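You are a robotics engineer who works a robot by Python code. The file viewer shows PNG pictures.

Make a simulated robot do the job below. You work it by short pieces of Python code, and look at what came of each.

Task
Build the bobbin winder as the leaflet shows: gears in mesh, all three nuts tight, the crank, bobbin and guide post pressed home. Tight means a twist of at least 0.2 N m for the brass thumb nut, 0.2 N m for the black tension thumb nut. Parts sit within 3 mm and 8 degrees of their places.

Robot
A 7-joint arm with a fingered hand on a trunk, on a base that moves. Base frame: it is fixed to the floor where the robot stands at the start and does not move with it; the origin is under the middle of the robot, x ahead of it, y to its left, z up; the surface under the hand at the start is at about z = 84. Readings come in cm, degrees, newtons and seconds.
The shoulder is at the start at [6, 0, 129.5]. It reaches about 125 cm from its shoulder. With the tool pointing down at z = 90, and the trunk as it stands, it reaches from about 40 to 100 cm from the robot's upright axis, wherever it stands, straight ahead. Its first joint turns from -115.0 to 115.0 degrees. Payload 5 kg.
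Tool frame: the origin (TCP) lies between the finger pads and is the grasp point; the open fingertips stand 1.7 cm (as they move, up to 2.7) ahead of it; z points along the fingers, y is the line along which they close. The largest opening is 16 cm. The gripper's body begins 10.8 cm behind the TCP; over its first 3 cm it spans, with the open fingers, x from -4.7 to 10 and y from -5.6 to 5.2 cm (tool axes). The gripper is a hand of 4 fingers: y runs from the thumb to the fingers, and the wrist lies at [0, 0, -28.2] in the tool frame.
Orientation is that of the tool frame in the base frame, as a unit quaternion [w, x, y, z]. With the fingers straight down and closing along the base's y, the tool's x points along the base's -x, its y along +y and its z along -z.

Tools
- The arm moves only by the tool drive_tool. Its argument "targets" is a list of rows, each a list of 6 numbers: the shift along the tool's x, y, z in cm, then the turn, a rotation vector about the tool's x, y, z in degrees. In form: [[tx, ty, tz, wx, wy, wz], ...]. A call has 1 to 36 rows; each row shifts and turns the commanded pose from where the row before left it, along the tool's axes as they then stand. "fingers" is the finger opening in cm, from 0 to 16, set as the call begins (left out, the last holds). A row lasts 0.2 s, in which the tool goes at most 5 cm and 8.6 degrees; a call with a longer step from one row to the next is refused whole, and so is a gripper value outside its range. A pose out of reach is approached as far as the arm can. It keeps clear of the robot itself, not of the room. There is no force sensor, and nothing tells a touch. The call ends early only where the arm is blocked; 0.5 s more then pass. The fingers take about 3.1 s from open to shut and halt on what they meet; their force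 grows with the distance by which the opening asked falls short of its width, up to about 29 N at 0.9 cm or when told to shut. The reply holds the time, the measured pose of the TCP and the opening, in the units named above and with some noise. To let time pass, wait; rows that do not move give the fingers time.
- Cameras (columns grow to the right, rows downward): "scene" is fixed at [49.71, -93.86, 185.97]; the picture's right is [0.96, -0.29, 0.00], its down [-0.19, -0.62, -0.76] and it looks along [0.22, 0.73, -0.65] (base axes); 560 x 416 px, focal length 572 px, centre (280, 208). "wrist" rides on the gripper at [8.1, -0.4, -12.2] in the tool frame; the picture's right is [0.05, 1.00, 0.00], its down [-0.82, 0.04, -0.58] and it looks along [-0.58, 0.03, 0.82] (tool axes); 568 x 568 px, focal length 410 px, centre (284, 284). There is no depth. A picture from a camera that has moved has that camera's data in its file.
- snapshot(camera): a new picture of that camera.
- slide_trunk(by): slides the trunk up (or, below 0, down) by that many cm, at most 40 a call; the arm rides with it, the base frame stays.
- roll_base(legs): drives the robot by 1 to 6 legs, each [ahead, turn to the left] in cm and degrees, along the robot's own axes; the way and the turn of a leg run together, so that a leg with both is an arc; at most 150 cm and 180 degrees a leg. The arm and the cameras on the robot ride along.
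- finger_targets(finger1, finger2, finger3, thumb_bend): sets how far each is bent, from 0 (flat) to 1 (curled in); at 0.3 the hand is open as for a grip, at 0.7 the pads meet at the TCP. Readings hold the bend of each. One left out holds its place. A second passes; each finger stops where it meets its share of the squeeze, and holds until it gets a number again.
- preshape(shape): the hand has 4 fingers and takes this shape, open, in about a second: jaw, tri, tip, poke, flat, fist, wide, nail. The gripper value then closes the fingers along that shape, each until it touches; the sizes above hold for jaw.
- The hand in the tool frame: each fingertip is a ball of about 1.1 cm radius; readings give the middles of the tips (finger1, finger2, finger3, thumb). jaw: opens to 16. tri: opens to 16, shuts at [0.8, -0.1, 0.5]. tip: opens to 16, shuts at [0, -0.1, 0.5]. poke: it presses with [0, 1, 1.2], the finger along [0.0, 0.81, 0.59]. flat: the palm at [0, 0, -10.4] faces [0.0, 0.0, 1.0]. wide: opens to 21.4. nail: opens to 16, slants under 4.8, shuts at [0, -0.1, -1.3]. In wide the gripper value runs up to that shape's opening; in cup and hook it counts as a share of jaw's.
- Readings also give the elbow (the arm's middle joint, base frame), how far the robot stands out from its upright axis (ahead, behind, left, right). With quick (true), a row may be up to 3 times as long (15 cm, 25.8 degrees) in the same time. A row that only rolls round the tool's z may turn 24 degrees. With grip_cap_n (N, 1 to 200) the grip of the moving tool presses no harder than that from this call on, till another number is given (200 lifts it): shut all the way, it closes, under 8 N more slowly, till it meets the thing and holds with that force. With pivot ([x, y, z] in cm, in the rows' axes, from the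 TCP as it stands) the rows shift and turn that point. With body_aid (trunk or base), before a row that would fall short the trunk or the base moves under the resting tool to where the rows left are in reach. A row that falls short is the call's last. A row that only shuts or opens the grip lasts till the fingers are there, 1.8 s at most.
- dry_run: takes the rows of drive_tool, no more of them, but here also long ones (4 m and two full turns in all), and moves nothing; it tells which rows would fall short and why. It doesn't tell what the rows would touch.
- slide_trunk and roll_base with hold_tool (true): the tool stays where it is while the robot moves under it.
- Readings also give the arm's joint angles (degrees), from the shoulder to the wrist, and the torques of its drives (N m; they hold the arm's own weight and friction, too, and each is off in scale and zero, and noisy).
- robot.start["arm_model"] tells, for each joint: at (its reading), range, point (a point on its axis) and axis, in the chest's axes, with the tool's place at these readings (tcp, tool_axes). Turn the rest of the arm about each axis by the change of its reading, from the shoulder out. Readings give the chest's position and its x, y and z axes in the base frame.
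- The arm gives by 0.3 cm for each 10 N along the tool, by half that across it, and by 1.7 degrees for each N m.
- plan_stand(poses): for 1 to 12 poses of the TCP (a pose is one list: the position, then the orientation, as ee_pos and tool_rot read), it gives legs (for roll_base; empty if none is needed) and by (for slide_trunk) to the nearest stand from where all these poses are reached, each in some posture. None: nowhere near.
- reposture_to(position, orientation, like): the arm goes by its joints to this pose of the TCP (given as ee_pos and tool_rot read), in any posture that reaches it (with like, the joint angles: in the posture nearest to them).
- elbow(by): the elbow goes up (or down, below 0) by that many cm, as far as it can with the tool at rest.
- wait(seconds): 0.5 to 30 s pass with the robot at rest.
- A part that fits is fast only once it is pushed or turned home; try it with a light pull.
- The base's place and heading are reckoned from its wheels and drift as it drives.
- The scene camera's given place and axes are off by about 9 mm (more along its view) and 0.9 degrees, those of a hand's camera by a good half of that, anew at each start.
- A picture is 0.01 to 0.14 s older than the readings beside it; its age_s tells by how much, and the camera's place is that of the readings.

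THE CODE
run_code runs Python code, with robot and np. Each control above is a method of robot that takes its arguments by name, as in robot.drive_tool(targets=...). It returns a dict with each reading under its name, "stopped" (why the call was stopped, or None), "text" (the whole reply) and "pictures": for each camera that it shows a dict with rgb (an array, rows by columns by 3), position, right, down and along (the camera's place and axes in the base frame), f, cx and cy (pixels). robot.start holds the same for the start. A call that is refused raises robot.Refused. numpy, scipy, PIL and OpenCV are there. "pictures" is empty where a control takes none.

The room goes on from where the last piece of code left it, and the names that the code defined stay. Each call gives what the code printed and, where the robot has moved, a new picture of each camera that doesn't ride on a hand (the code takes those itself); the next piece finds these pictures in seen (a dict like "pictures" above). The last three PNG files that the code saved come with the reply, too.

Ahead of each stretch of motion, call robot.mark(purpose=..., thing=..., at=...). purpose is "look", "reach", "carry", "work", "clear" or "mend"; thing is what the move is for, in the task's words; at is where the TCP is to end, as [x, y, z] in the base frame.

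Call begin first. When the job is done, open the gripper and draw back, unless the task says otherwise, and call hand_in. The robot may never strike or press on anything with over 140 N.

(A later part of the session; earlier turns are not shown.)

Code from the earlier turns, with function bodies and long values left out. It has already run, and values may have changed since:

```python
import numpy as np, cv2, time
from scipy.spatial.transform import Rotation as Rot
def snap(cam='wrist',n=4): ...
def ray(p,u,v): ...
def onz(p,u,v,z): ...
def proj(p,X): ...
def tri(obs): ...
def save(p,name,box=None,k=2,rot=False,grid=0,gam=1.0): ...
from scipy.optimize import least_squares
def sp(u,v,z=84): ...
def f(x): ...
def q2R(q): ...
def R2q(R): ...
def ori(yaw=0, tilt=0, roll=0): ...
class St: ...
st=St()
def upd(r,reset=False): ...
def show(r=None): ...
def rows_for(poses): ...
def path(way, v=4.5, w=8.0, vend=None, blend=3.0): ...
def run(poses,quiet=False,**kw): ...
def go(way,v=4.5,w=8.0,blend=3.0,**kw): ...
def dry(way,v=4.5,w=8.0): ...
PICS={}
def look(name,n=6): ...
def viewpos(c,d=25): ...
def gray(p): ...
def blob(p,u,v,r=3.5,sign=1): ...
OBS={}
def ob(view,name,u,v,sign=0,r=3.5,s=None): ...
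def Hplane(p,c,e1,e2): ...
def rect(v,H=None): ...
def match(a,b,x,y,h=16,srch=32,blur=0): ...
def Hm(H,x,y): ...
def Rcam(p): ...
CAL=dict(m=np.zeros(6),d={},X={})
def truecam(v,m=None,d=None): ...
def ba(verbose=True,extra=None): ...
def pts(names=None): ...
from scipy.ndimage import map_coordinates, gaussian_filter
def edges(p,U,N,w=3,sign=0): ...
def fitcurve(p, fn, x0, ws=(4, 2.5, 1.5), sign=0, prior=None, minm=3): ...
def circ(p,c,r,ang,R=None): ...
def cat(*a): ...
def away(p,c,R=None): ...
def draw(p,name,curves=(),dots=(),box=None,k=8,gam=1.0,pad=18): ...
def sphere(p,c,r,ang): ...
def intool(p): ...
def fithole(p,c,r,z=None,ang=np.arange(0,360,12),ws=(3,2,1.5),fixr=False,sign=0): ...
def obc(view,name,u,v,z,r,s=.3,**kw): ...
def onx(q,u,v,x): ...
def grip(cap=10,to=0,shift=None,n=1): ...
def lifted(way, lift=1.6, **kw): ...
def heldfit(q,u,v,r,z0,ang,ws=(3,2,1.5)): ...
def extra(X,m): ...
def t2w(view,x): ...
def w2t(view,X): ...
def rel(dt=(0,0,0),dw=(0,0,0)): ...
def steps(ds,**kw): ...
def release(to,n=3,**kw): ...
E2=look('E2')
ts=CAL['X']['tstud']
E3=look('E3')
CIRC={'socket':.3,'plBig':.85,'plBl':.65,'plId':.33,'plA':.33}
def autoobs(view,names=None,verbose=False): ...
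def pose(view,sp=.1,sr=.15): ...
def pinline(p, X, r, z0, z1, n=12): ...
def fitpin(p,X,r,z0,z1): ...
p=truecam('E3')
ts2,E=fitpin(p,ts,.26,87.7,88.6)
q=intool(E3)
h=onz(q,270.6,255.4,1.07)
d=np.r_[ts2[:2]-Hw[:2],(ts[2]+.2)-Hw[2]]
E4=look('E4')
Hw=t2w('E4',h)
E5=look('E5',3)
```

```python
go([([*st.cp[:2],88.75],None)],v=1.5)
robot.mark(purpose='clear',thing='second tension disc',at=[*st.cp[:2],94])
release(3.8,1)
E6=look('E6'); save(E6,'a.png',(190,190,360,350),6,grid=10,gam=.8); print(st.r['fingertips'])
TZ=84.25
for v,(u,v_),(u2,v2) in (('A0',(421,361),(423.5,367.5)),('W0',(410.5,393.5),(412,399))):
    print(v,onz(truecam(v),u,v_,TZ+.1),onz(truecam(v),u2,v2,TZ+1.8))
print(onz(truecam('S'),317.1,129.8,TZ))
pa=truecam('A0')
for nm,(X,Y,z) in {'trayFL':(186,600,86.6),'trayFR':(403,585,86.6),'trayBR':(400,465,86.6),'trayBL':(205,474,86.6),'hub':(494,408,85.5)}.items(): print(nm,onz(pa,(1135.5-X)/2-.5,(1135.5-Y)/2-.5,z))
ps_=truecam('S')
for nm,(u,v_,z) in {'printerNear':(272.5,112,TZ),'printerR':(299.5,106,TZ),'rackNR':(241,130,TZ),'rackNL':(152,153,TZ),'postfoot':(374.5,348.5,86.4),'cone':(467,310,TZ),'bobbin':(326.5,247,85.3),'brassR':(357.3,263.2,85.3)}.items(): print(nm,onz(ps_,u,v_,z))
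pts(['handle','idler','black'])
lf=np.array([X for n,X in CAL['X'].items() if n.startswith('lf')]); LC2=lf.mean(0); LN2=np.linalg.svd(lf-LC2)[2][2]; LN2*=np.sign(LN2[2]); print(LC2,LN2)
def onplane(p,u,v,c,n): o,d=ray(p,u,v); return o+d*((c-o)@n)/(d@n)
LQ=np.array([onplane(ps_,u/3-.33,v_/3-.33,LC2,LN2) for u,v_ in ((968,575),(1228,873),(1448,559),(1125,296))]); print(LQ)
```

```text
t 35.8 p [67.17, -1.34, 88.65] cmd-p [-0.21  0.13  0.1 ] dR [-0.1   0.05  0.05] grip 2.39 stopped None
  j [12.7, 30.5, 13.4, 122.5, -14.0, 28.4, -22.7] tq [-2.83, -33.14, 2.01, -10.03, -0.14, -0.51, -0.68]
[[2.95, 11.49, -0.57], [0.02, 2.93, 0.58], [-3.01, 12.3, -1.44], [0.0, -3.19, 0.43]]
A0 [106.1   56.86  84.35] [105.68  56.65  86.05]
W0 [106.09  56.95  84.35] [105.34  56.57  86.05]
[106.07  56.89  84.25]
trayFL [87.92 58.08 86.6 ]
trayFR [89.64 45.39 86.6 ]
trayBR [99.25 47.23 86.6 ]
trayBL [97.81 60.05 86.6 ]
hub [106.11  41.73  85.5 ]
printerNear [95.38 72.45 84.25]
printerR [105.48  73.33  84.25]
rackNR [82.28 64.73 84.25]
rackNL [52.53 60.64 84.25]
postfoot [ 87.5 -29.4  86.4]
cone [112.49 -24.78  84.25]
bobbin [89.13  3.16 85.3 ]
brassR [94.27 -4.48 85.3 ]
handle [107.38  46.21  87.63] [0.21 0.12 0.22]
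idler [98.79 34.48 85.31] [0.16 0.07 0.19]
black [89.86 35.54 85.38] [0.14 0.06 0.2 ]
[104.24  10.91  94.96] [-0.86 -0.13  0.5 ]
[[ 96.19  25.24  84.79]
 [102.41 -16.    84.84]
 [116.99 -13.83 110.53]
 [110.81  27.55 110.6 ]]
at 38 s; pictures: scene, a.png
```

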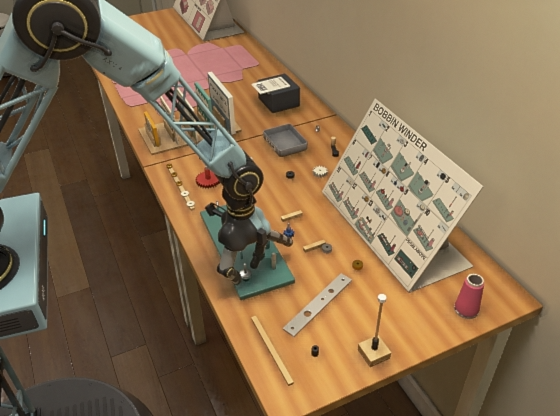

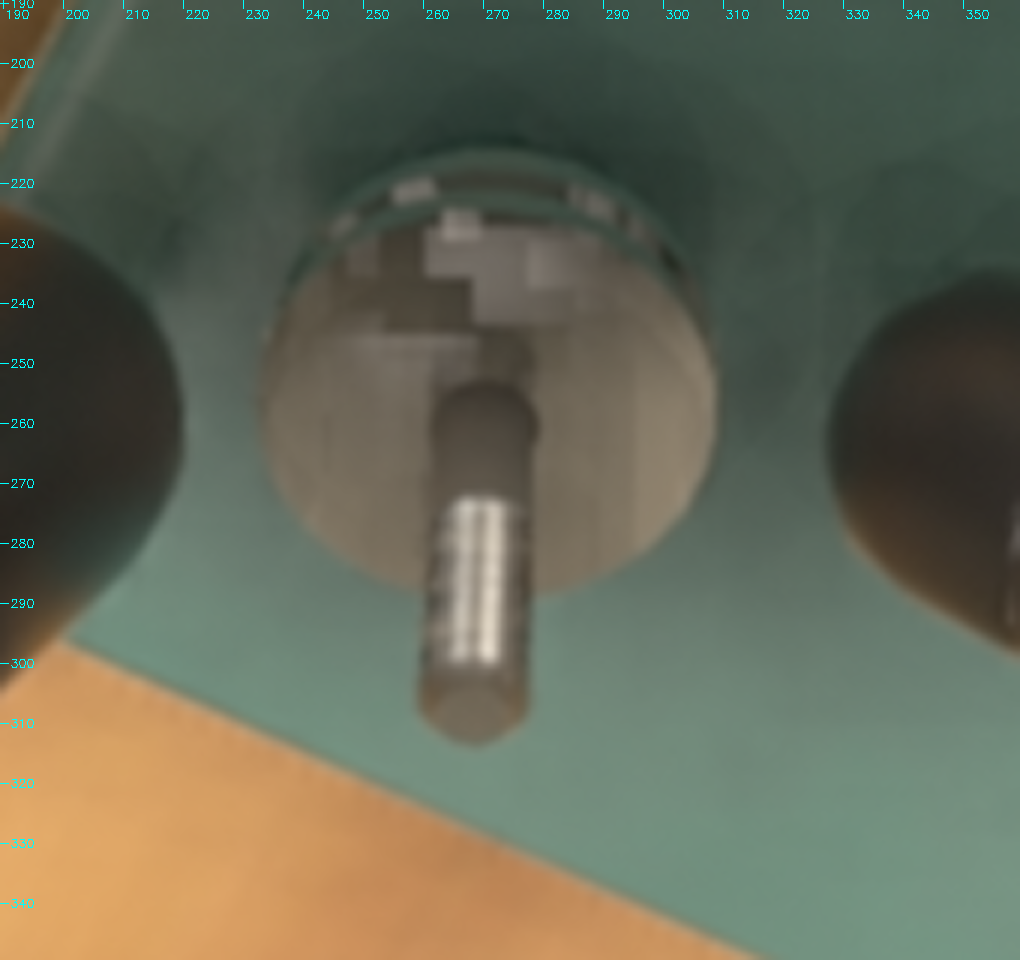

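```python
def handmodel(w,shape='tip'):
    d=(w-4.2)/2; S_=[]
    def cap(a,b,ra,rb,tag):
        a=np.array(a,float);b=np.array(b,float);n=int(np.linalg.norm(b-a)/.5)+2
        for t in np.linspace(0,1,n): S_.append((*(a+(b-a)*t),ra+(rb-ra)*t,tag))
    xs=(0,) if shape=='tip' else (-3,0,3)
    for x in xs:
        cap([x,3.1+d,.6],[x,5+.85*d,-1.36],1.05,1.3,0);cap([x,5+.85*d,-1.36],[x,6.1+.55*d,-5.35],1.3,1.45,1);cap([x,6.1+.55*d,-5.35],[x,3.8,-10.5],1.45,1.45,1)
    cap([0,-3.4-d,.42],[0,-4.3-.9*d,-1.87],1.25,1.45,2);cap([0,-4.3-.9*d,-1.87],[0,-6.25-.6*d,-5.02],1.45,1.7,3);cap([0,-6.25-.6*d,-5.02],[0,-3.8,-10.5],1.7,1.7,3)
    if shape=='tip':
        for x in (-3,3): cap([x,12.4,-1.4],[x,3.8,-10.5],1.1,1.4,4);cap([x,11,-.3],[x,8.3,-5.2],1.1,1.3,4)
    for x in (-2.5,0,2.5):
        for y in (-3,0,3):
            for z in (-12.8,-15): S_.append((x,y,z,2.8,5))
    cap([4,0,-13.5],[8.7,-.4,-13.2],1,2.1,6); cap([0,0,-17],[0,0,-23],4.6,4.6,7); S_.append((0,0,-28.2,6.2,7))
    return np.array(S_)
TAG=['ftip','finger','ttip','thumb','idle','body','cam','wrist']
X=CAL['X']
OB={n:(X[n][0],X[n][1],r,X[n][2]) for n,r in dict(ax1=.3,ax2=.3,ax3=.3,studL=.3,studR=.3,tstud=.3,conepin=.5,socket=1.3,handle=.65,white=1.4,black=1.2,idler=2.1,brassL=1.3,spacerL=.8,spacerR=.8,red=.8,blue=.3).items()}
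OB.update(redG=(*X['red'][:2],4.1,85.4),blueG=(*X['blue'][:2],1.5,85.6),hub=(106.1,41.7,1,85.7),post=(87.5,-29.4,1.2,104),cone=(112.5,-24.8,2.8,92.5),bobbin=(89.1,3.2,1.3,85.4),brassR=(94.3,-4.5,1.3,85.4))
BOX={'tray':([93.6,52.7],[4.9,6.5],8,86.7),'rack':([67,70],[16,7.5],8,105),'printer':([100,79],[6.5,6.5],8,94),'plate':([69.6,10.6],[6.9,16.4],5.5,85.65),'postblock':([87.5,-29.4],[3,3],20,86.6)}
def clear1(p,R,H,skip=()):
    C=p+R.apply(H[:,:3]); r=H[:,3]; out={}
    def put(n,d): i=d.argmin(); out[n]=(float(d[i]),TAG[int(H[i,4])])
    def comb(a,b): return np.where((a>0)&(b>0),np.hypot(a,b),np.maximum(a,b))
    for n,(x,y,rr,zt) in OB.items():
        if n not in skip: put(n,comb(np.hypot(C[:,0]-x,C[:,1]-y)-rr,C[:,2]-zt)-r)
    for n,(c,h,a,zt) in BOX.items():
        if n in skip: continue
        L=Rot.from_euler('z',-a,degrees=True).apply(C-[*c,0])
        put(n,comb(comb(abs(L[:,0])-h[0],abs(L[:,1])-h[1]),C[:,2]-zt)-r)
    if 'table' not in skip: put('table',C[:,2]-TZ-r)
    e1=(LQ[1]-LQ[0]);e2=(LQ[3]-LQ[0]);a=np.clip((C-LQ[0])@e1/(e1@e1),0,1);b=np.clip((C-LQ[0])@e2/(e2@e2),0,1)
    put('leaflet',np.linalg.norm(C-LQ[0]-np.outer(a,e1)-np.outer(b,e2),axis=1)-r-.5)
    return out
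def clearance(poses,w,skip=(),shape='tip',lim=2.5,ret=False,sub=True):
    H=handmodel(w,shape); best={}; ps=[]
    for i,(p,R) in enumerate(poses):
        if i and sub:
            p0,Ra=poses[i-1]
            for t in (.25,.5,.75): ps.append((p0+(np.array(p)-p0)*t,Ra*Rot.from_rotvec((Ra.inv()*R).as_rotvec()*t),i))
        ps.append((np.array(p,float),R,i))
    for p,R,i in ps:
        for n,(d,t) in clear1(p,R,H,skip).items():
            if n not in best or d<best[n][0]: best[n]=(round(d,2),t,i)
    o=sorted([(v,n) for n,v in best.items() if v[0]<lim])
    if ret: return o
    print('clear',len(poses),[(n,*v) for v,n in o])
SP=np.array([106.1,56.9,TZ]); Rs=ori(27,30,5.5)
gs=SP+[0,0,1.45]-Rs.apply([0,0,.5]); print(gs)
clearance([(gs,Rs)],2.6,lim=4)
way=[([*st.cp[:2],96],None),([88,36,98],ori(5,20,3)),(gs+[-2,-1,6],Rs)]
clearance(path(way),3.8,skip=['tstud']); dry(way+[(gs,None)])
```

```text
[105.9   56.74  86.13]
clear 1 [('table', 0.05, 'ttip', 0), ('tray', 1.85, 'idle', 0), ('handle', 2.41, 'thumb', 0), ('printer', 3.29, 'idle', 0)]
clear 18 [('conepin', 2.27, 'ftip', 0)]
20 every row is in reach
fingertips at the last pose, as now bent (base frame): [[97.8, 65.2, 85.9], [104.8, 59.3, 85.7], [101.7, 68.0, 89.7], [107.8, 54.0, 85.3]]
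at 38 s; pictures: scene
```

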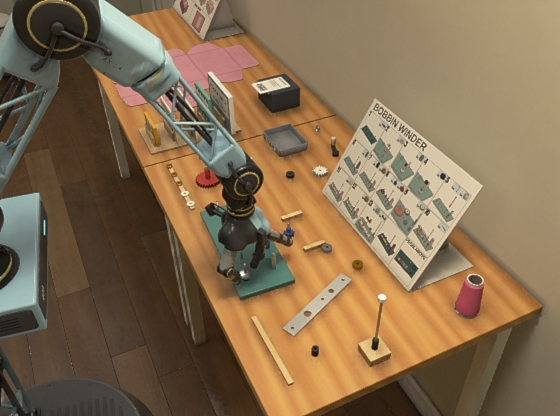

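```python
run(path(way[:1],v=3)[:0]+[] or path([way[0]],v=3)[:0] or [(st.cp+[0,0,.8],st.cR)],quiet=True) if False else None
robot.mark(purpose='reach',thing='spring',at=gs.tolist())
go(way)
G1=look('G1'); save(G1,'a.png',k=2,grid=50)
```

```text
t 41.9 p [104.14, 55.35, 91.98] cmd-p [-0.24  0.39  0.15] dR [ 0.17 -0.05  0.09] grip 3.8 stopped None
  j [-18.8, 71.2, 34.3, 44.0, -38.4, 41.8, -72.9] tq [-3.08, -57.31, 8.84, -14.31, -0.01, -1.18, -0.5]
at 42 s; pictures: scene, a.png
```

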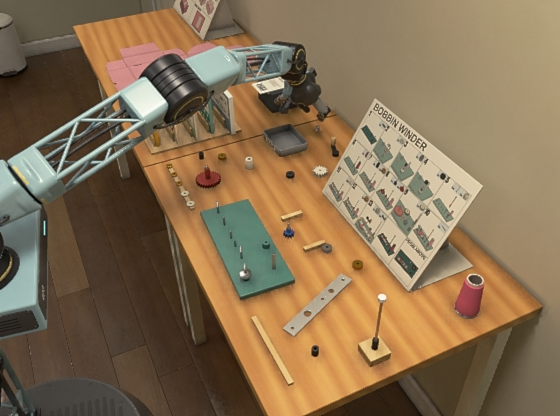

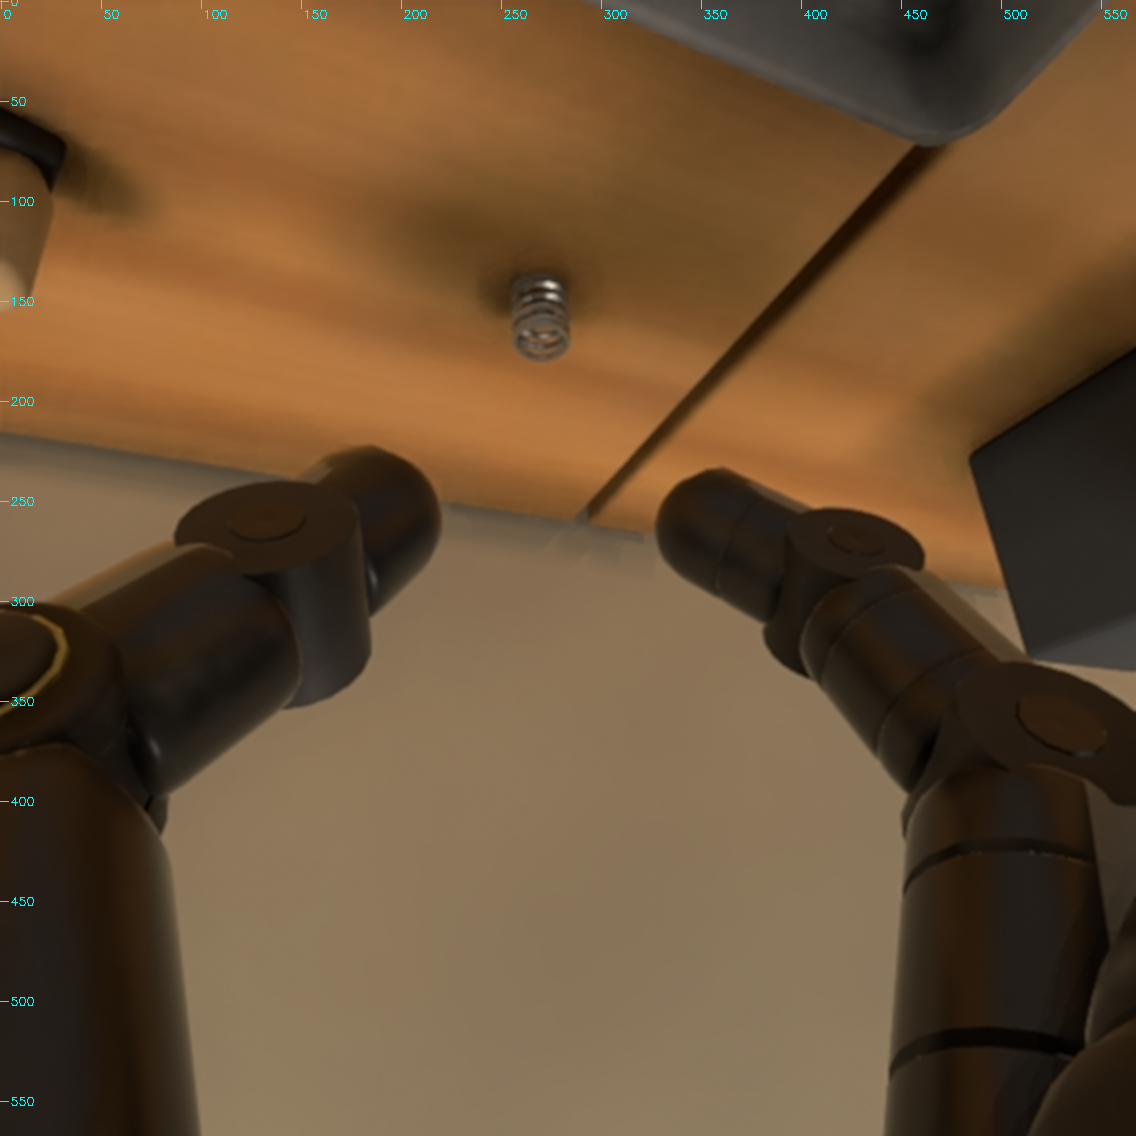

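```python
def cylcurve(p,c,r,h,R=None,parts='tbs',ta=80,ba_=80):
    # c: middle of the foot
    ax=np.array([0,0,1.]) if R is None else R.apply([0,0,1.])
    aw=away(p,c,R); out=[]
    if 't' in parts: out.append(circ(p,c+ax*h,r,aw+np.arange(-ta,ta+1,8),R))
    if 'T' in parts: out.append(circ(p,c+ax*h,r,aw+180+np.arange(-72,73,8),R))
    if 'b' in parts: out.append(circ(p,c,r,aw+180+np.arange(-ba_,ba_+1,8),R))
    if 's' in parts:
        d=c-p['position']; s_=np.cross(ax,d); s_/=np.linalg.norm(s_)
        for sg in (1,-1):
            Pz=c+np.outer(np.linspace(.08,.92,10)*h,ax); U=proj(p,Pz+sg*r*s_); T=U[-1]-U[0]; N=np.array([T[1],-T[0]]); N/=np.linalg.norm(N); N*=np.sign(N@(U[0]-proj(p,Pz[0]))); out.append((U,np.tile(N,(10,1))))
    return cat(*out)
def fitcyl(view,c,r,h,z0=None,name='a.png',parts='tbs',fix=(),ws=(5,3,1.5),**kw):
    p=truecam(view); z0=TZ if z0 is None else z0
    pr=lambda x:[(x[2]-r)*(300 if 'r' in fix else .01),(x[3]-h)*(300 if 'h' in fix else .01)]
    x,E,res=fitcurve(p,lambda x:cylcurve(p,np.array([x[0],x[1],z0]),x[2],x[3],parts=parts,**kw),[c[0],c[1],r,h],ws=ws,prior=pr)
    print('cyl',view,np.round(x,3).tolist(),'res',round(res,2))
    if name: draw(p,name,[cylcurve(p,np.array([x[0],x[1],z0]),x[2],x[3],parts='tTbs')[0]],[E],k=10)
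    return x
p=truecam('G1'); c=onz(p,269,146,TZ); print(c)
x=fitcyl('G1',c,.6,1.45)
print(tri([(truecam('G1'),*proj(p,[x[0],x[1],TZ])),(truecam('A0'),421,360.5),(truecam('S'),317.1,129.8)]))
```

```text
[106.02  56.86  84.25]
cyl G1 [106.21, 57.031, 0.642, 1.295] res 0.34
(array([106.11,  56.93,  84.27]), [0.08683254094188894, 0.04590128250557057, 0.0484837594120125])
at 42 s; pictures: a.png
```

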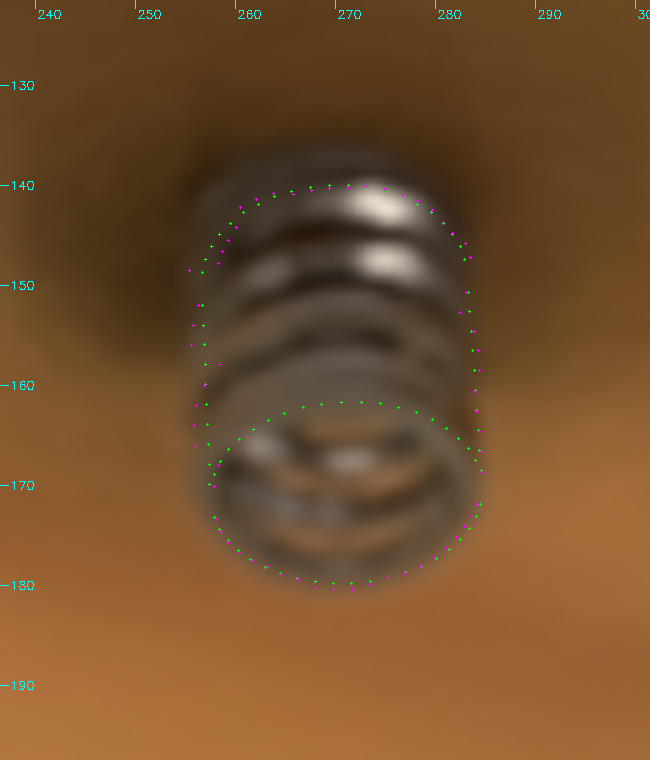

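```python
Rs=ori(27,30,4); SP=np.array([106.03,56.9,TZ])
gs=SP+[0,0,1.42]-Rs.apply([0,0,.5]); print(gs)
clearance([(gs,Rs)],2.6,lim=2)
go([(gs+[-.1,-.05,2.2],Rs),(gs+[0,0,.1],Rs)],v=2,fingers=2.7,blend=1)
G2=look('G2'); p=truecam('G2'); print(t2w('G2',[0,0,0]),t2w('G2',[0,-2.6,.42]),t2w('G2',[0,2.4,.6]))
draw(p,'a.png',[cylcurve(p,SP,.66,1.55,parts='tTbs')[0]],[],box=(200,200,350,320),k=8,gam=.8)
```

```text
[105.82  56.76  86.1 ]
clear 1 [('table', 0.08, 'ttip', 0), ('tray', 1.81, 'idle', 0)]
t 43.2 p [106.0, 56.61, 86.24] cmd-p [-0.18  0.15 -0.04] dR [ 0.05 -0.04 -0.11] grip 2.59 stopped None
  j [-22.3, 79.3, 33.5, 32.5, -38.4, 43.4, -75.7] tq [-3.13, -55.03, 6.21, -13.58, -0.14, -0.22, -0.49]
[106.03  56.67  86.18] [107.46  54.52  85.66] [105.11  58.94  85.8 ]
at 43 s; pictures: scene, a.png
```

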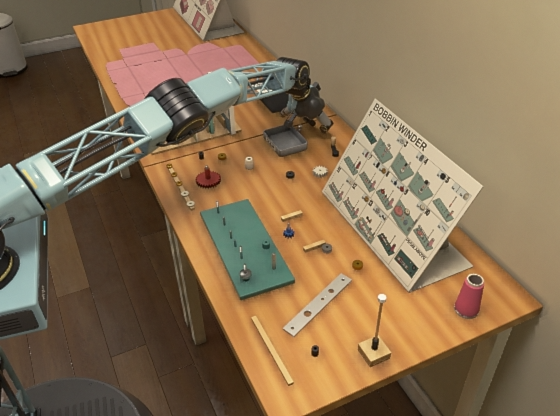

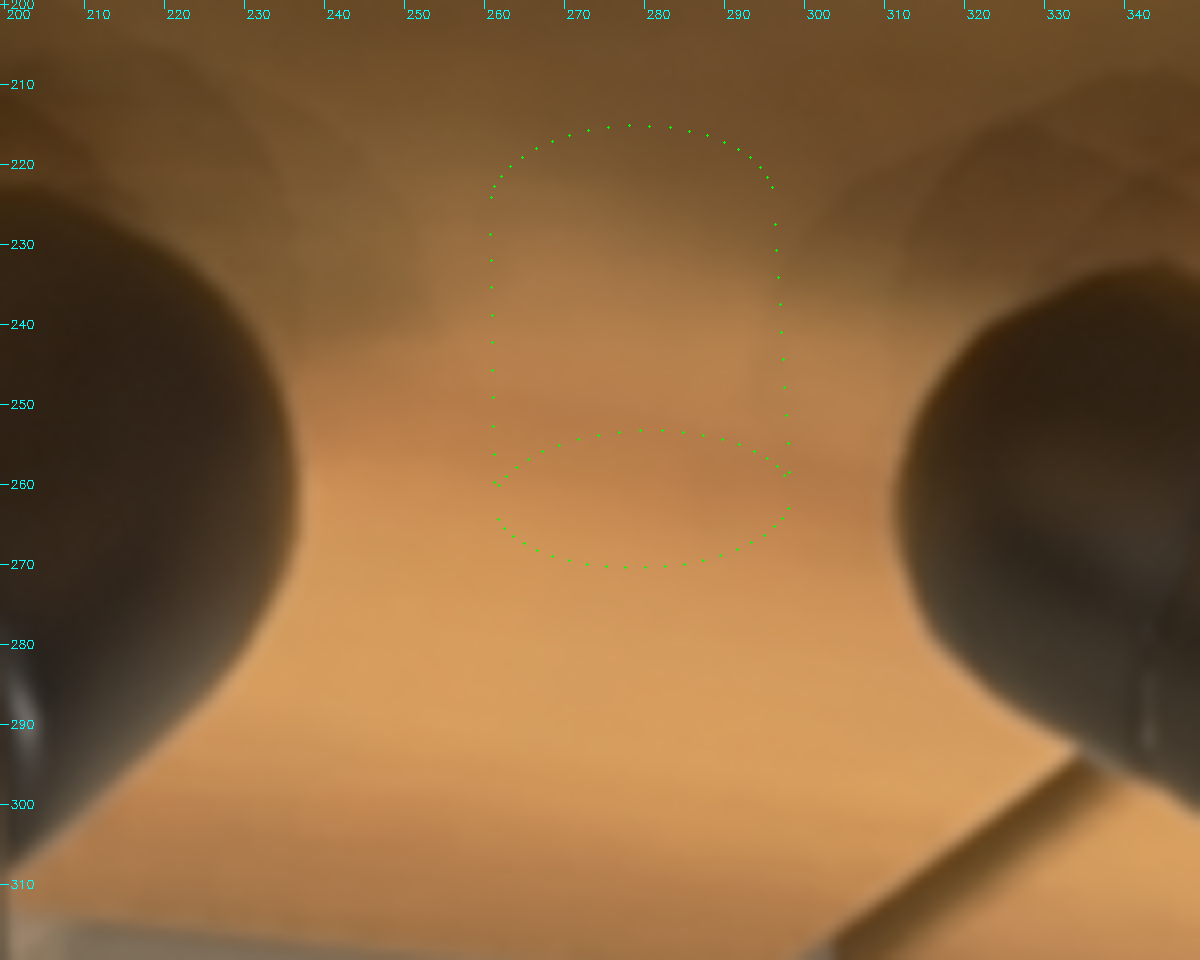

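```python
save(G2,'a.png',k=2,grid=50,gam=.8); S2=snap('scene',8); save(S2,'b.png',(240,70,380,190),8,grid=20)
save(S2,'c.png',k=2.5)
print(st.r['text'])
```

```text
clock: 43.2
ee_pos: [106.0, 56.61, 86.24]
tool_rot: [0.243, -0.235, 0.936, 0.093]
grip_width: 2.59
shape: tip
bend: [0.02, 0.64, 0.01, 0.64]
fingertips: [[3.0, 12.42, -1.45], [-0.02, 2.29, 0.58], [-2.99, 12.45, -1.46], [-0.07, -2.56, 0.41]]
joint angles: [-22.3, 79.3, 33.5, 32.5, -38.4, 43.4, -75.7]
joint torques: [-3.13, -55.03, 6.21, -13.58, -0.14, -0.22, -0.49]
elbow: [58.53, 21.14, 119.86]
joints allow a turn about the tool's z of: [260.0, -100.0]
trunk travel left (down, up): [-50.0, 49.0]
robot x, y, heading: [7.24, -0.21, -0.1]
stands out: [102.1, 31.0, 70.1, 35.0]
chest position: [7.28, 0.01, 114.41]
chest axes: [[1.0, -0.001, 0.0002], [0.001, 1.0, -0.0001], [-0.0002, 0.0001, 1.0]]
at 43 s; pictures: a.png, b.png, c.png
```

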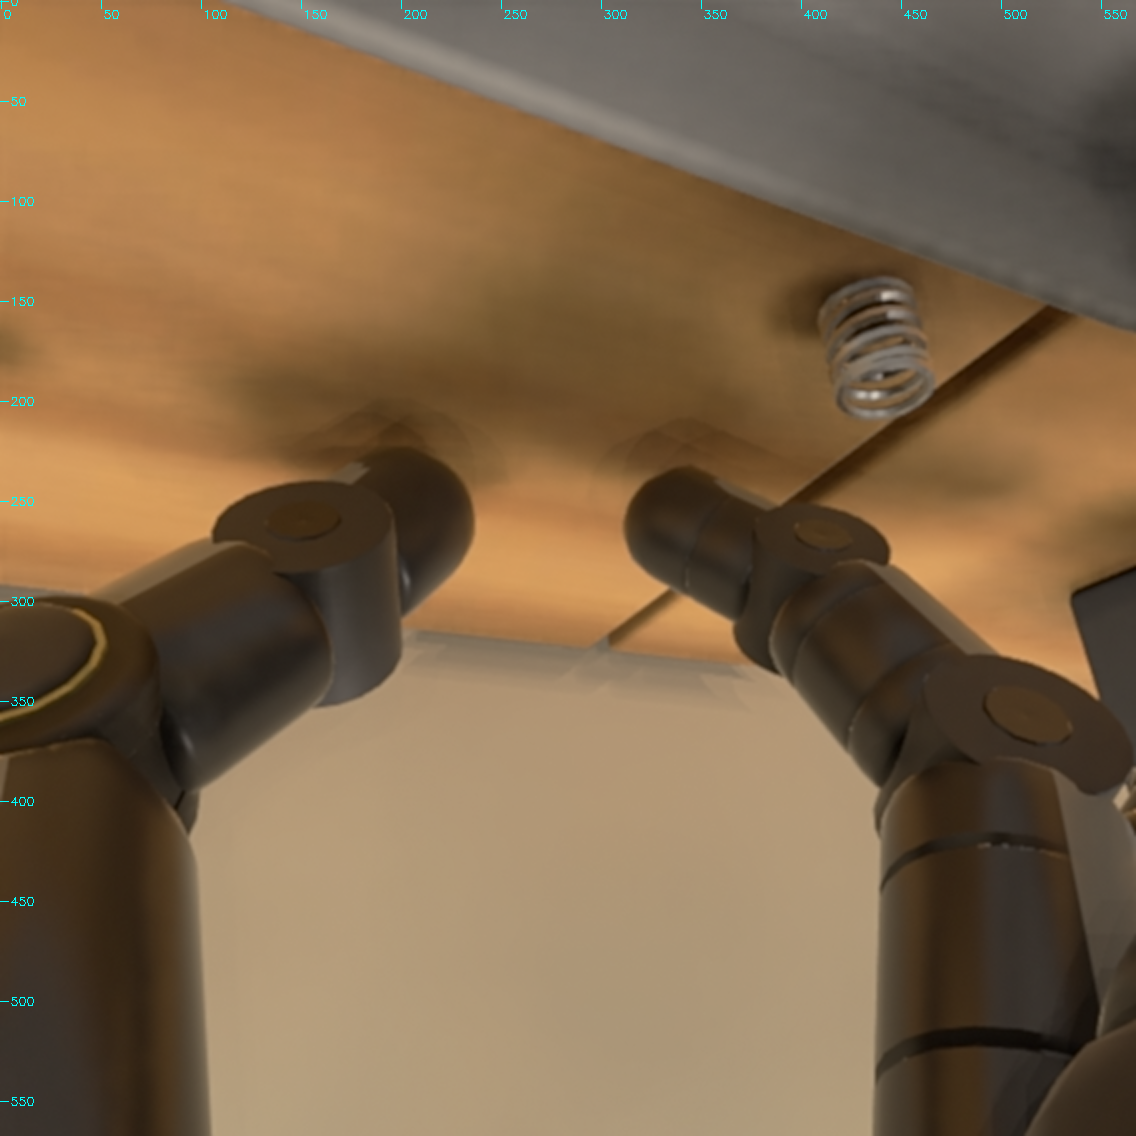

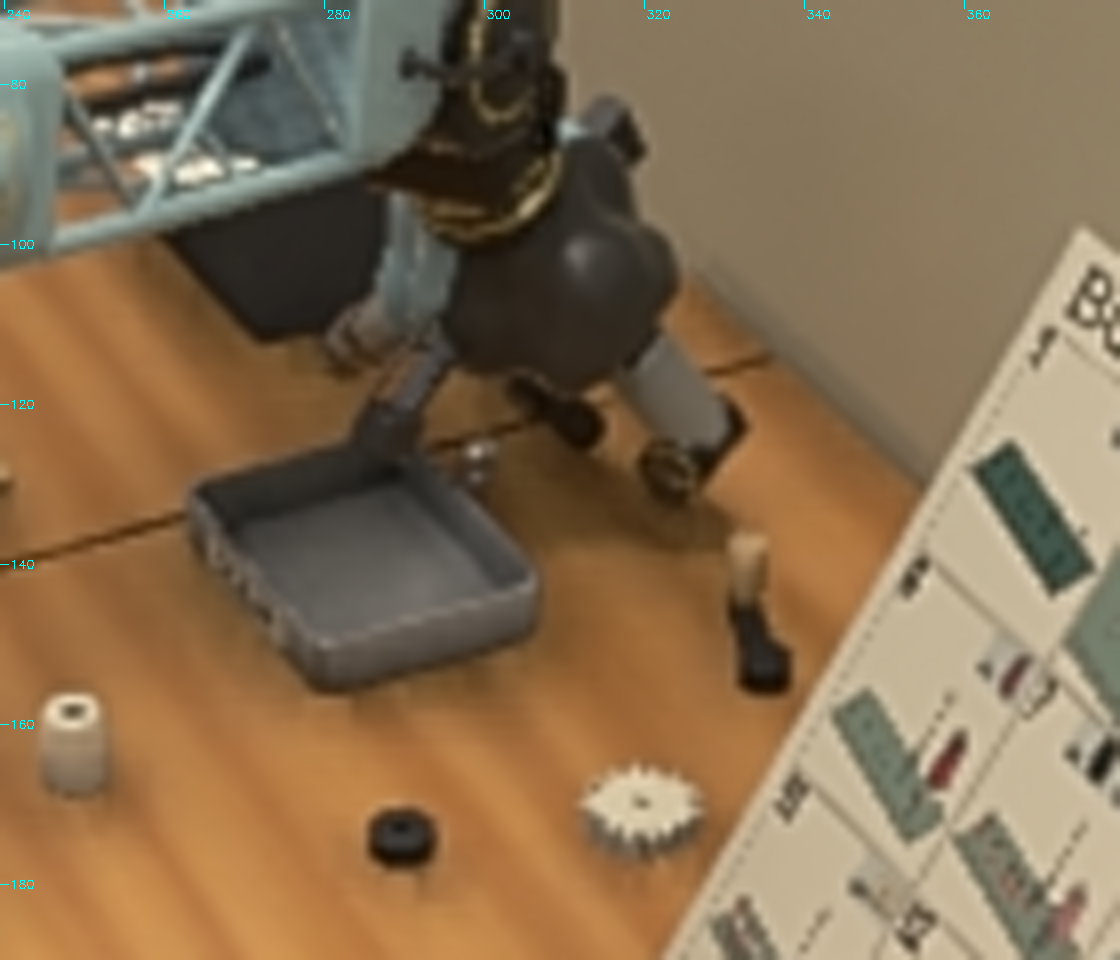

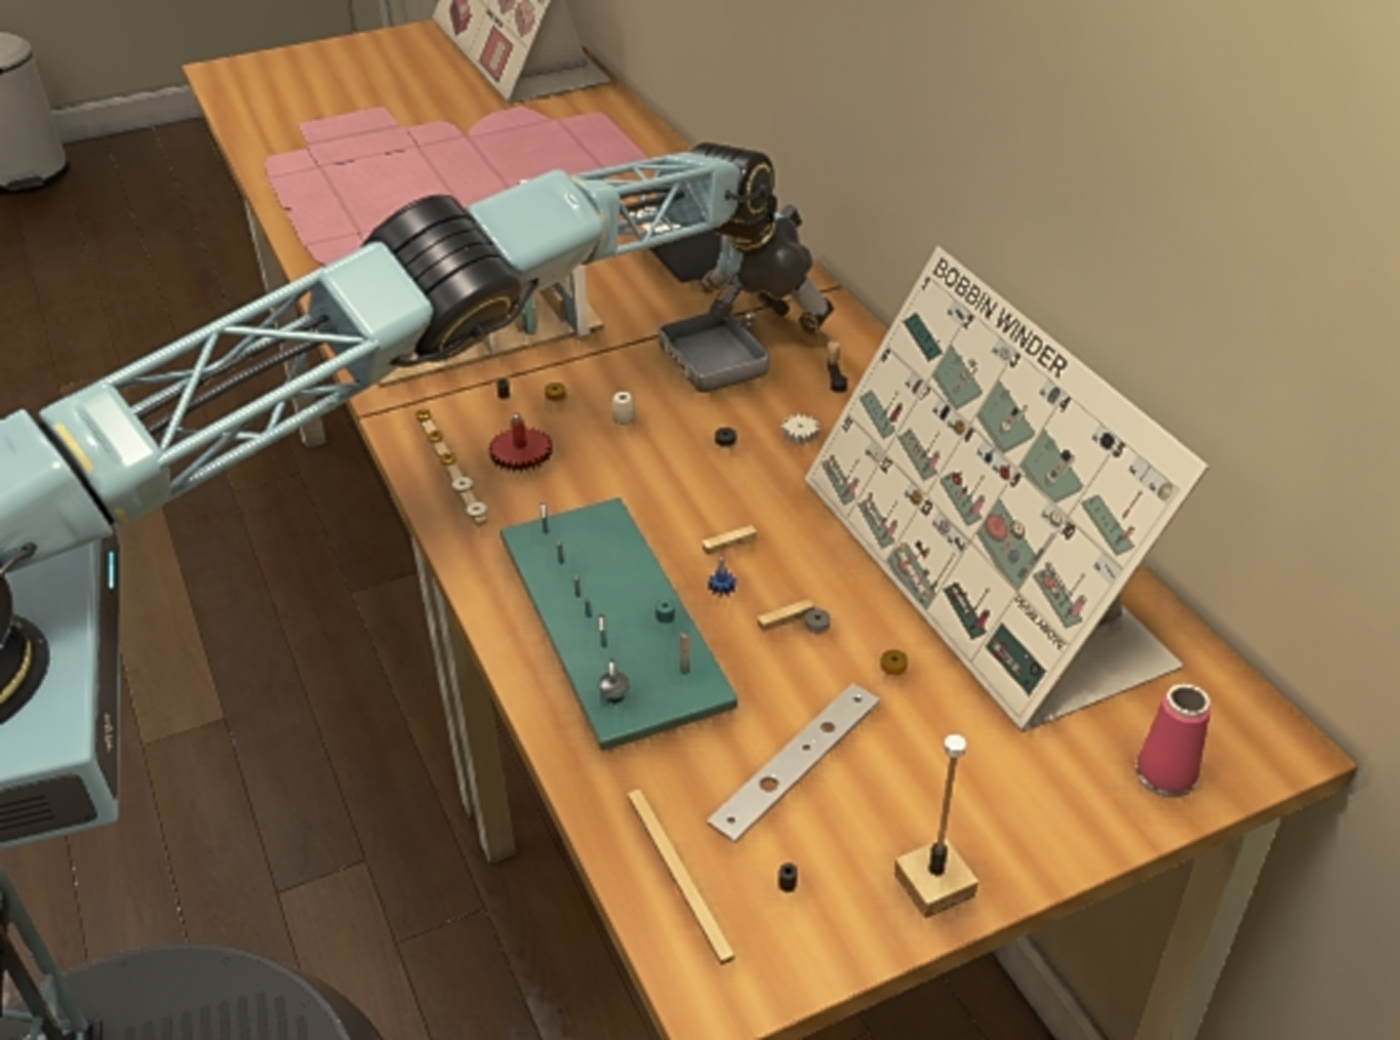

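```python
p=truecam('G2'); c=onz(p,433,153,TZ); print(c)
x=fitcyl('G2',c,.66,1.55,ws=(4,2,1.5))
print(tri([(p,*proj(p,[x[0],x[1],TZ+.8])),(truecam('S'),299.2,127.3)]))
for u,v in ((130,0),(300,62),(567,163),(160,0),(567,140)): print(onz(p,u,v,86.6))
p1=truecam('G1'); print([onz(p1,u,v,86.6) for u,v in ((300,0),(455,70),(480,65),(545,0))])
print(tri([(p1,465,72),(truecam('A0'),(1135.5-207)/2-.5,(1135.5-472)/2-.5)]))
```

```text
[100.53  58.86  84.25]
cyl G2 [100.591, 58.907, 0.674, 1.488] res 0.29
(array([100.46,  58.7 ,  85.24]), [0.012206491637611616, 0.012206491637596415])
[99.04 50.19 86.6 ]
[98.64 52.74 86.6 ]
[97.7  59.23 86.6 ]
[98.84 50.55 86.6 ]
[97.34 58.47 86.6 ]
[array([98.66, 53.42, 86.6 ]), array([97.89, 59.15, 86.6 ]), array([97.34, 59.73, 86.6 ]), array([95.11, 59.49, 86.6 ])]
(array([97.92, 59.85, 86.49]), [0.17832477593057008, 0.178324775930582])
at 43 s; pictures: a.png
```

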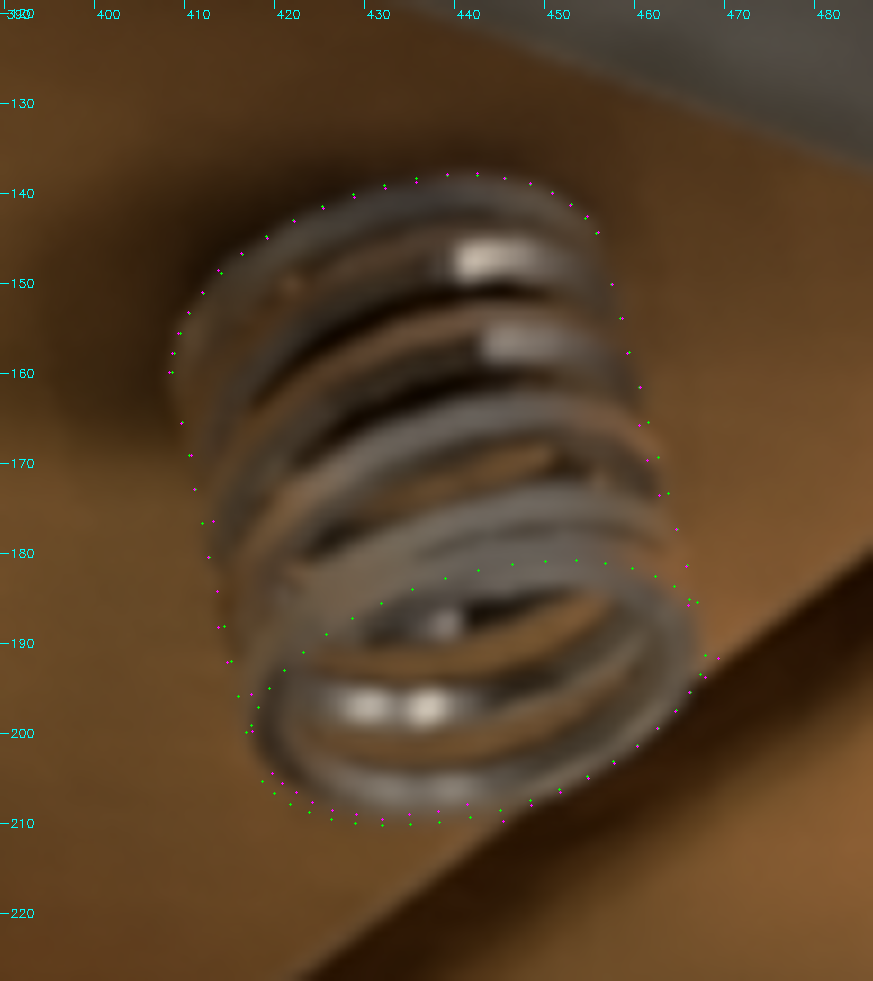

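```python
BOX['tray']=([93.6,52.65],[5.0,6.5],8,86.7)
SP=np.array([100.45,58.78,84.38]); SH=np.array([13.3,0,114.45])
res=[]
for yaw in range(0,41,5):
    for tilt in (20,23,26,29):
        for roll in (2,4,6):
            R=ori(yaw,tilt,roll); g=SP+[0,0,1.33]-R.apply([0,0,.5]); dW=np.linalg.norm(g+R.apply([0,0,-28.2])-SH)
            o=clear1(g,R,handmodel(3.4),skip=['table']); m=min(o.items(),key=lambda a:a[1][0])
            if dW<95: res.append((round(m[1][0],2),m[0],m[1][1],yaw,tilt,roll,round(dW,1)))
for r_ in sorted(res)[::-1][:14]: print(r_)
```

```text
(0.7, 'tray', 'ftip', 30, 26, 6, np.float64(92.5))
(0.67, 'printer', 'idle', 30, 23, 6, np.float64(93.8))
(0.66, 'tray', 'ftip', 30, 29, 6, np.float64(91.2))
(0.66, 'printer', 'idle', 30, 29, 4, np.float64(91.2))
(0.58, 'tray', 'ftip', 35, 23, 2, np.float64(94.0))
(0.58, 'printer', 'idle', 30, 26, 4, np.float64(92.5))
(0.57, 'printer', 'idle', 25, 29, 6, np.float64(91.1))
(0.56, 'tray', 'ftip', 35, 26, 2, np.float64(92.6))
(0.53, 'tray', 'ftip', 35, 29, 2, np.float64(91.3))
(0.53, 'tray', 'ftip', 35, 23, 4, np.float64(94.0))
(0.51, 'printer', 'idle', 30, 23, 4, np.float64(93.9))
(0.5, 'tray', 'ftip', 35, 26, 4, np.float64(92.7))
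(0.5, 'printer', 'idle', 30, 29, 2, np.float64(91.3))
(0.5, 'printer', 'idle', 25, 26, 6, np.float64(92.3))
at 43 s; pictures: none, as the robot has not moved
```

```python
print(tri([(p1,484.5,228),(p,536,297)]),tri([(p1,484.5,228),(p,536,297),(truecam('S'),299.5,106)]))
print(onz(p1,567,175,TZ+.1),onz(p,567,281,TZ+.1),tri([(p1,514,328),(truecam('S'),299.7,88)]))
Rs=ori(32,25,5); gs=SP+[0,0,1.33]-Rs.apply([0,0,.5]); print(gs)
OB['spring']=(*SP[:2],.66,85.9)
way=[(st.cp+[0,0,2.6],None),(gs+[0,0,2.5],Rs)]
clearance(path(way,v=1.2,w=3,blend=.8),3.2,skip=['table'],lim=2)
clearance([(gs+[0,0,2.5],Rs),(gs,Rs)],3.2,lim=2)
```

```text
(array([105.73,  73.91,  84.06]), [0.06450768067263707, 0.06450768067264745]) (array([105.52,  73.45,  84.24]), [0.09935054451842383, 0.06290375662734472, 0.058770907797412814])
[99.87 72.51 84.35] [103.32  72.35  84.35] (array([105.3 ,  72.77,  91.57]), [0.022390297687897177, 0.02239029768789857])
[100.29  58.63  86.16]
clear 9 [('printer', 0.76, 'idle', 8), ('tray', 1.38, 'ftip', 8), ('spring', 1.61, 'ftip', 6)]
clear 2 [('table', 0.05, 'ttip', 1), ('tray', 0.59, 'ftip', 1), ('printer', 0.76, 'idle', 1), ('spring', 0.89, 'ftip', 1)]
at 43 s; pictures: none, as the robot has not moved
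```

```python
robot.mark(purpose='mend',thing='spring',at=gs.tolist())
go(way,v=1.0,w=3,blend=.8,fingers=3.2)
G3=look('G3'); p=truecam('G3'); print(t2w('G3',[0,0,0]))
draw(p,'a.png',[cylcurve(p,SP,.66,1.47,parts='tTbs')[0]],[],box=(190,130,360,300),k=6,gam=.8)
```

```text
t 45.7 p [100.55, 58.38, 88.37] cmd-p [-0.26  0.25  0.29] dR [-0.15  0.16  0.22] grip 3.1 stopped None
  j [-21.4, 74.2, 35.3, 40.9, -36.5, 46.4, -77.7] tq [-3.57, -59.05, 9.45, -14.64, 0.1, -0.92, -0.46]
[100.46  58.49  88.45]
at 46 s; pictures: scene, a.png
```

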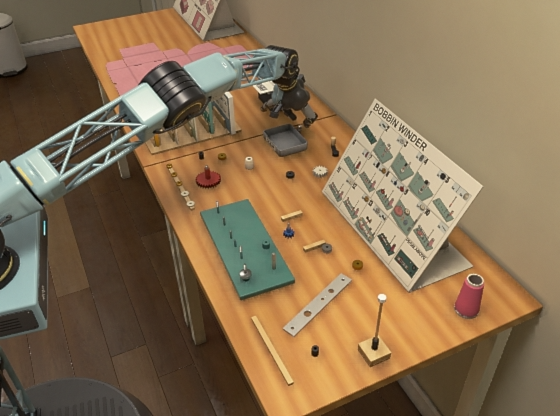

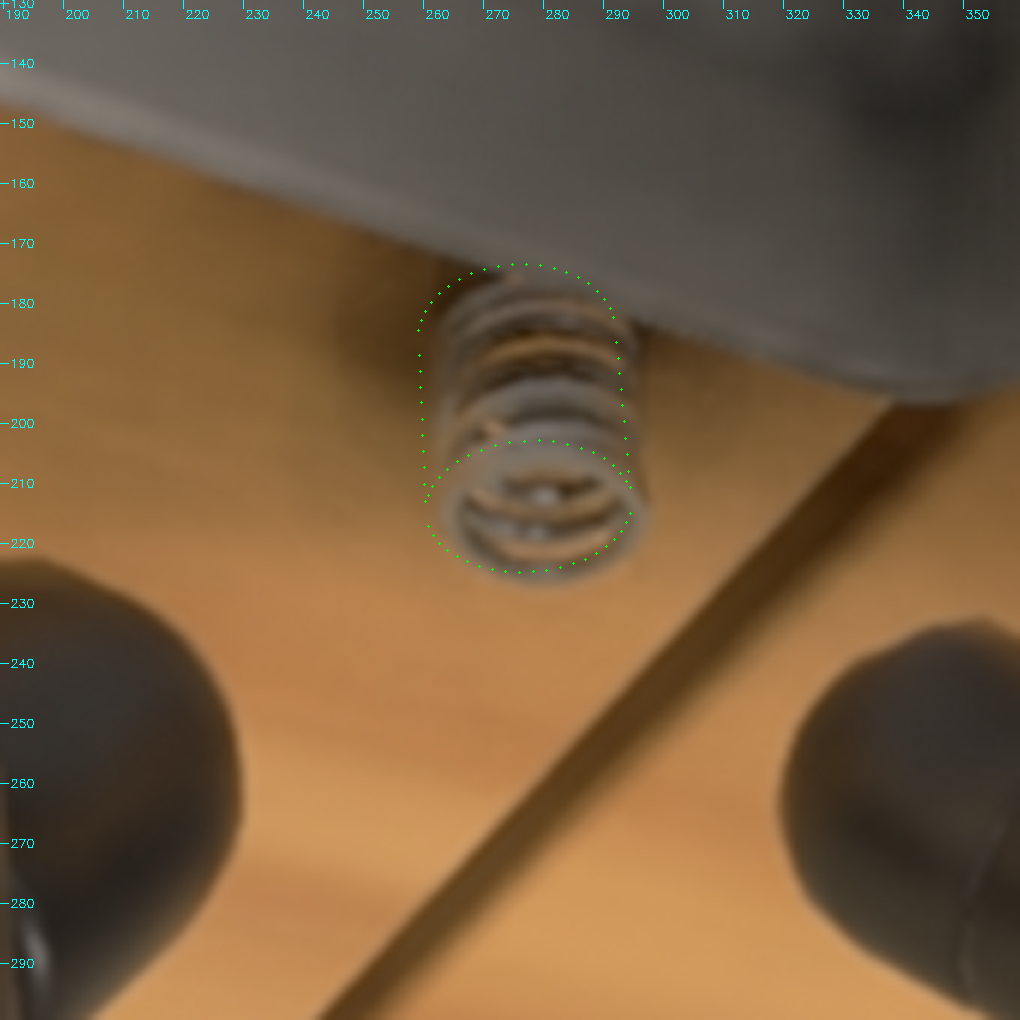

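```python
x=fitcyl('G3',SP+[-.02,.12,0],.66,1.5,z0=84.38,parts='ts',fix='h',name='a.png',ws=(3,2,1.5))
pc=t2w('G3',[0,0,.5]); d=np.r_[x[:2]-pc[:2],84.38+1.36-pc[2]]; print(pc,d)
dxy=d*[1,1,0]
steps([dxy*.5+[0,0,-.1],dxy*.3+[0,0,-.3]]+[[0,0,(d[2]+.4)/6]]*6)
G4=look('G4'); p=truecam('G4'); print(t2w('G4',[0,0,.5]))
draw(p,'b.png',[cylcurve(p,np.r_[x[:2],84.38],.66,1.5,parts='tTbs')[0]],[],box=(190,180,360,320),k=6,gam=.8)
```

```text
cyl G3 [100.436, 58.912, 0.653, 1.5] res 0.43
[100.62  58.64  88.  ] [-0.18  0.27 -2.26]
t 47.7 p [100.43, 58.66, 86.37] cmd-p [-0.28  0.19  0.03] dR [-0.15  0.16  0.22] grip 3.09 stopped None
  j [-21.4, 75.4, 35.7, 41.0, -37.7, 45.4, -77.0] tq [-3.64, -57.2, 8.58, -13.12, -0.07, -0.77, -0.51]
[100.44  58.74  85.69]
at 48 s; pictures: scene, a.png, b.png
```

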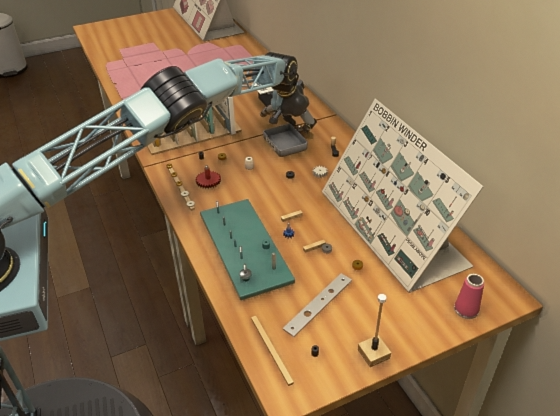

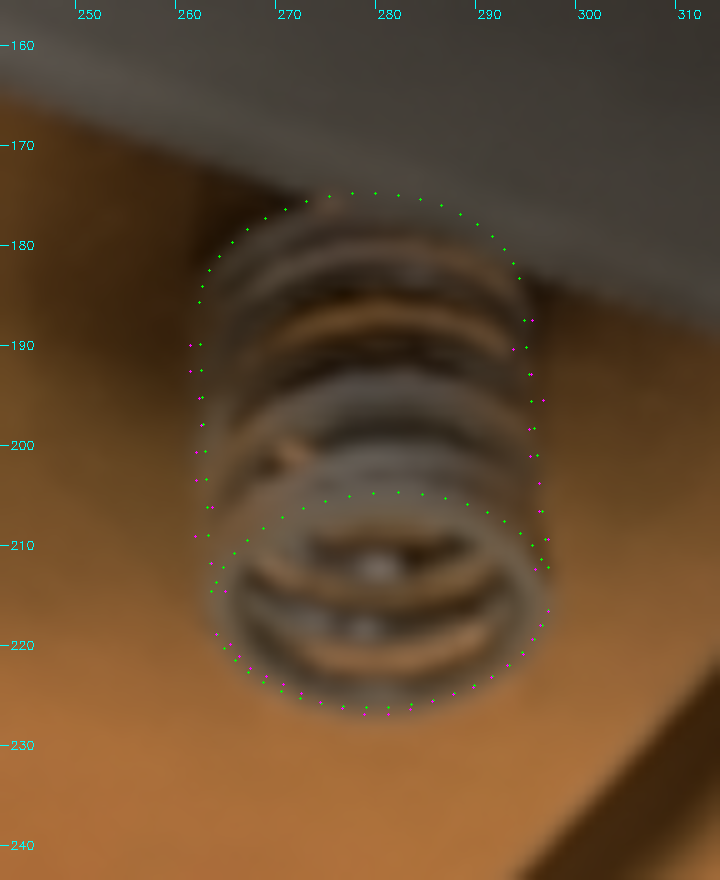

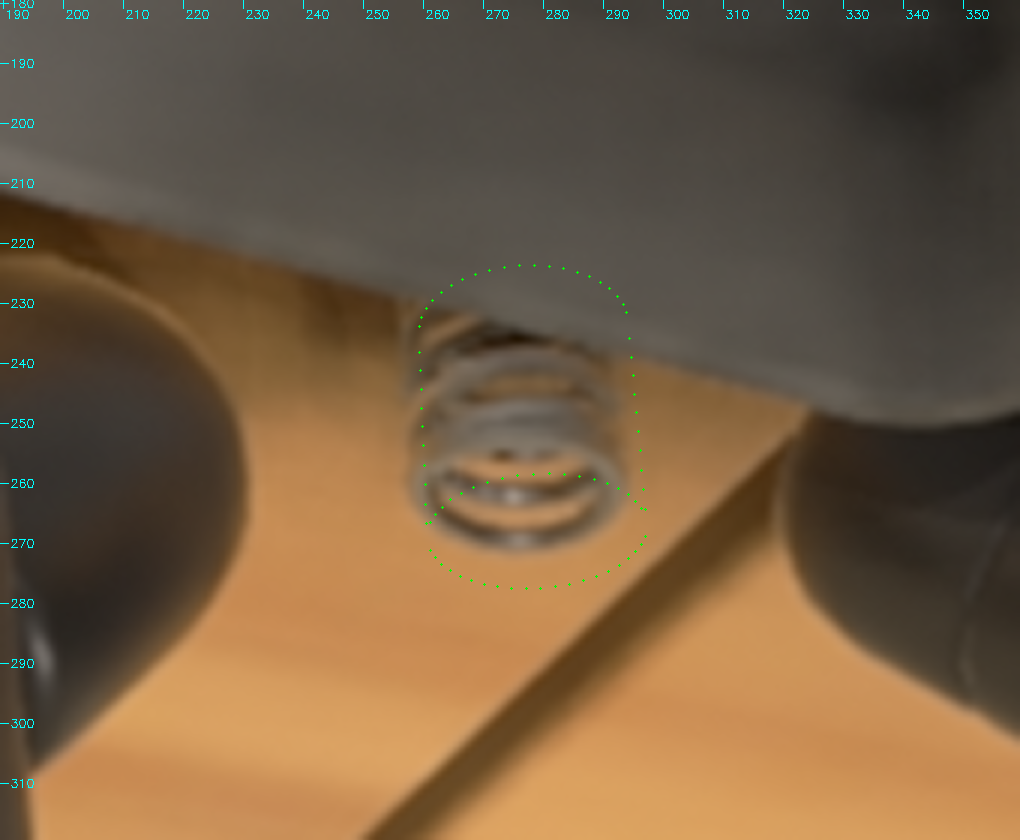

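```python
steps([[0,0,-.12],[0,0,-.12]],quiet=True)
grip(7)
G5=look('G5'); save(G5,'a.png',(190,180,360,320),6,grid=10,gam=.8)
```

```text
t 50.1 p [100.32, 58.76, 86.22] cmd-p [-0.17  0.09 -0.06] dR [-0.08  0.3   0.25] grip 0.87 stopped None
  j [-21.5, 75.5, 35.6, 40.8, -37.8, 45.4, -77.0] tq [-5.78, -55.32, 9.68, -12.51, 0.37, -0.78, -0.47]
  tips [[3.02, 11.44, -0.81], [0.05, 1.11, 0.63], [-3.03, 11.49, -0.69], [0.07, -1.98, 0.39]] [0.1, 0.7, 0.11, 0.66]
at 50 s; pictures: scene, a.png
```

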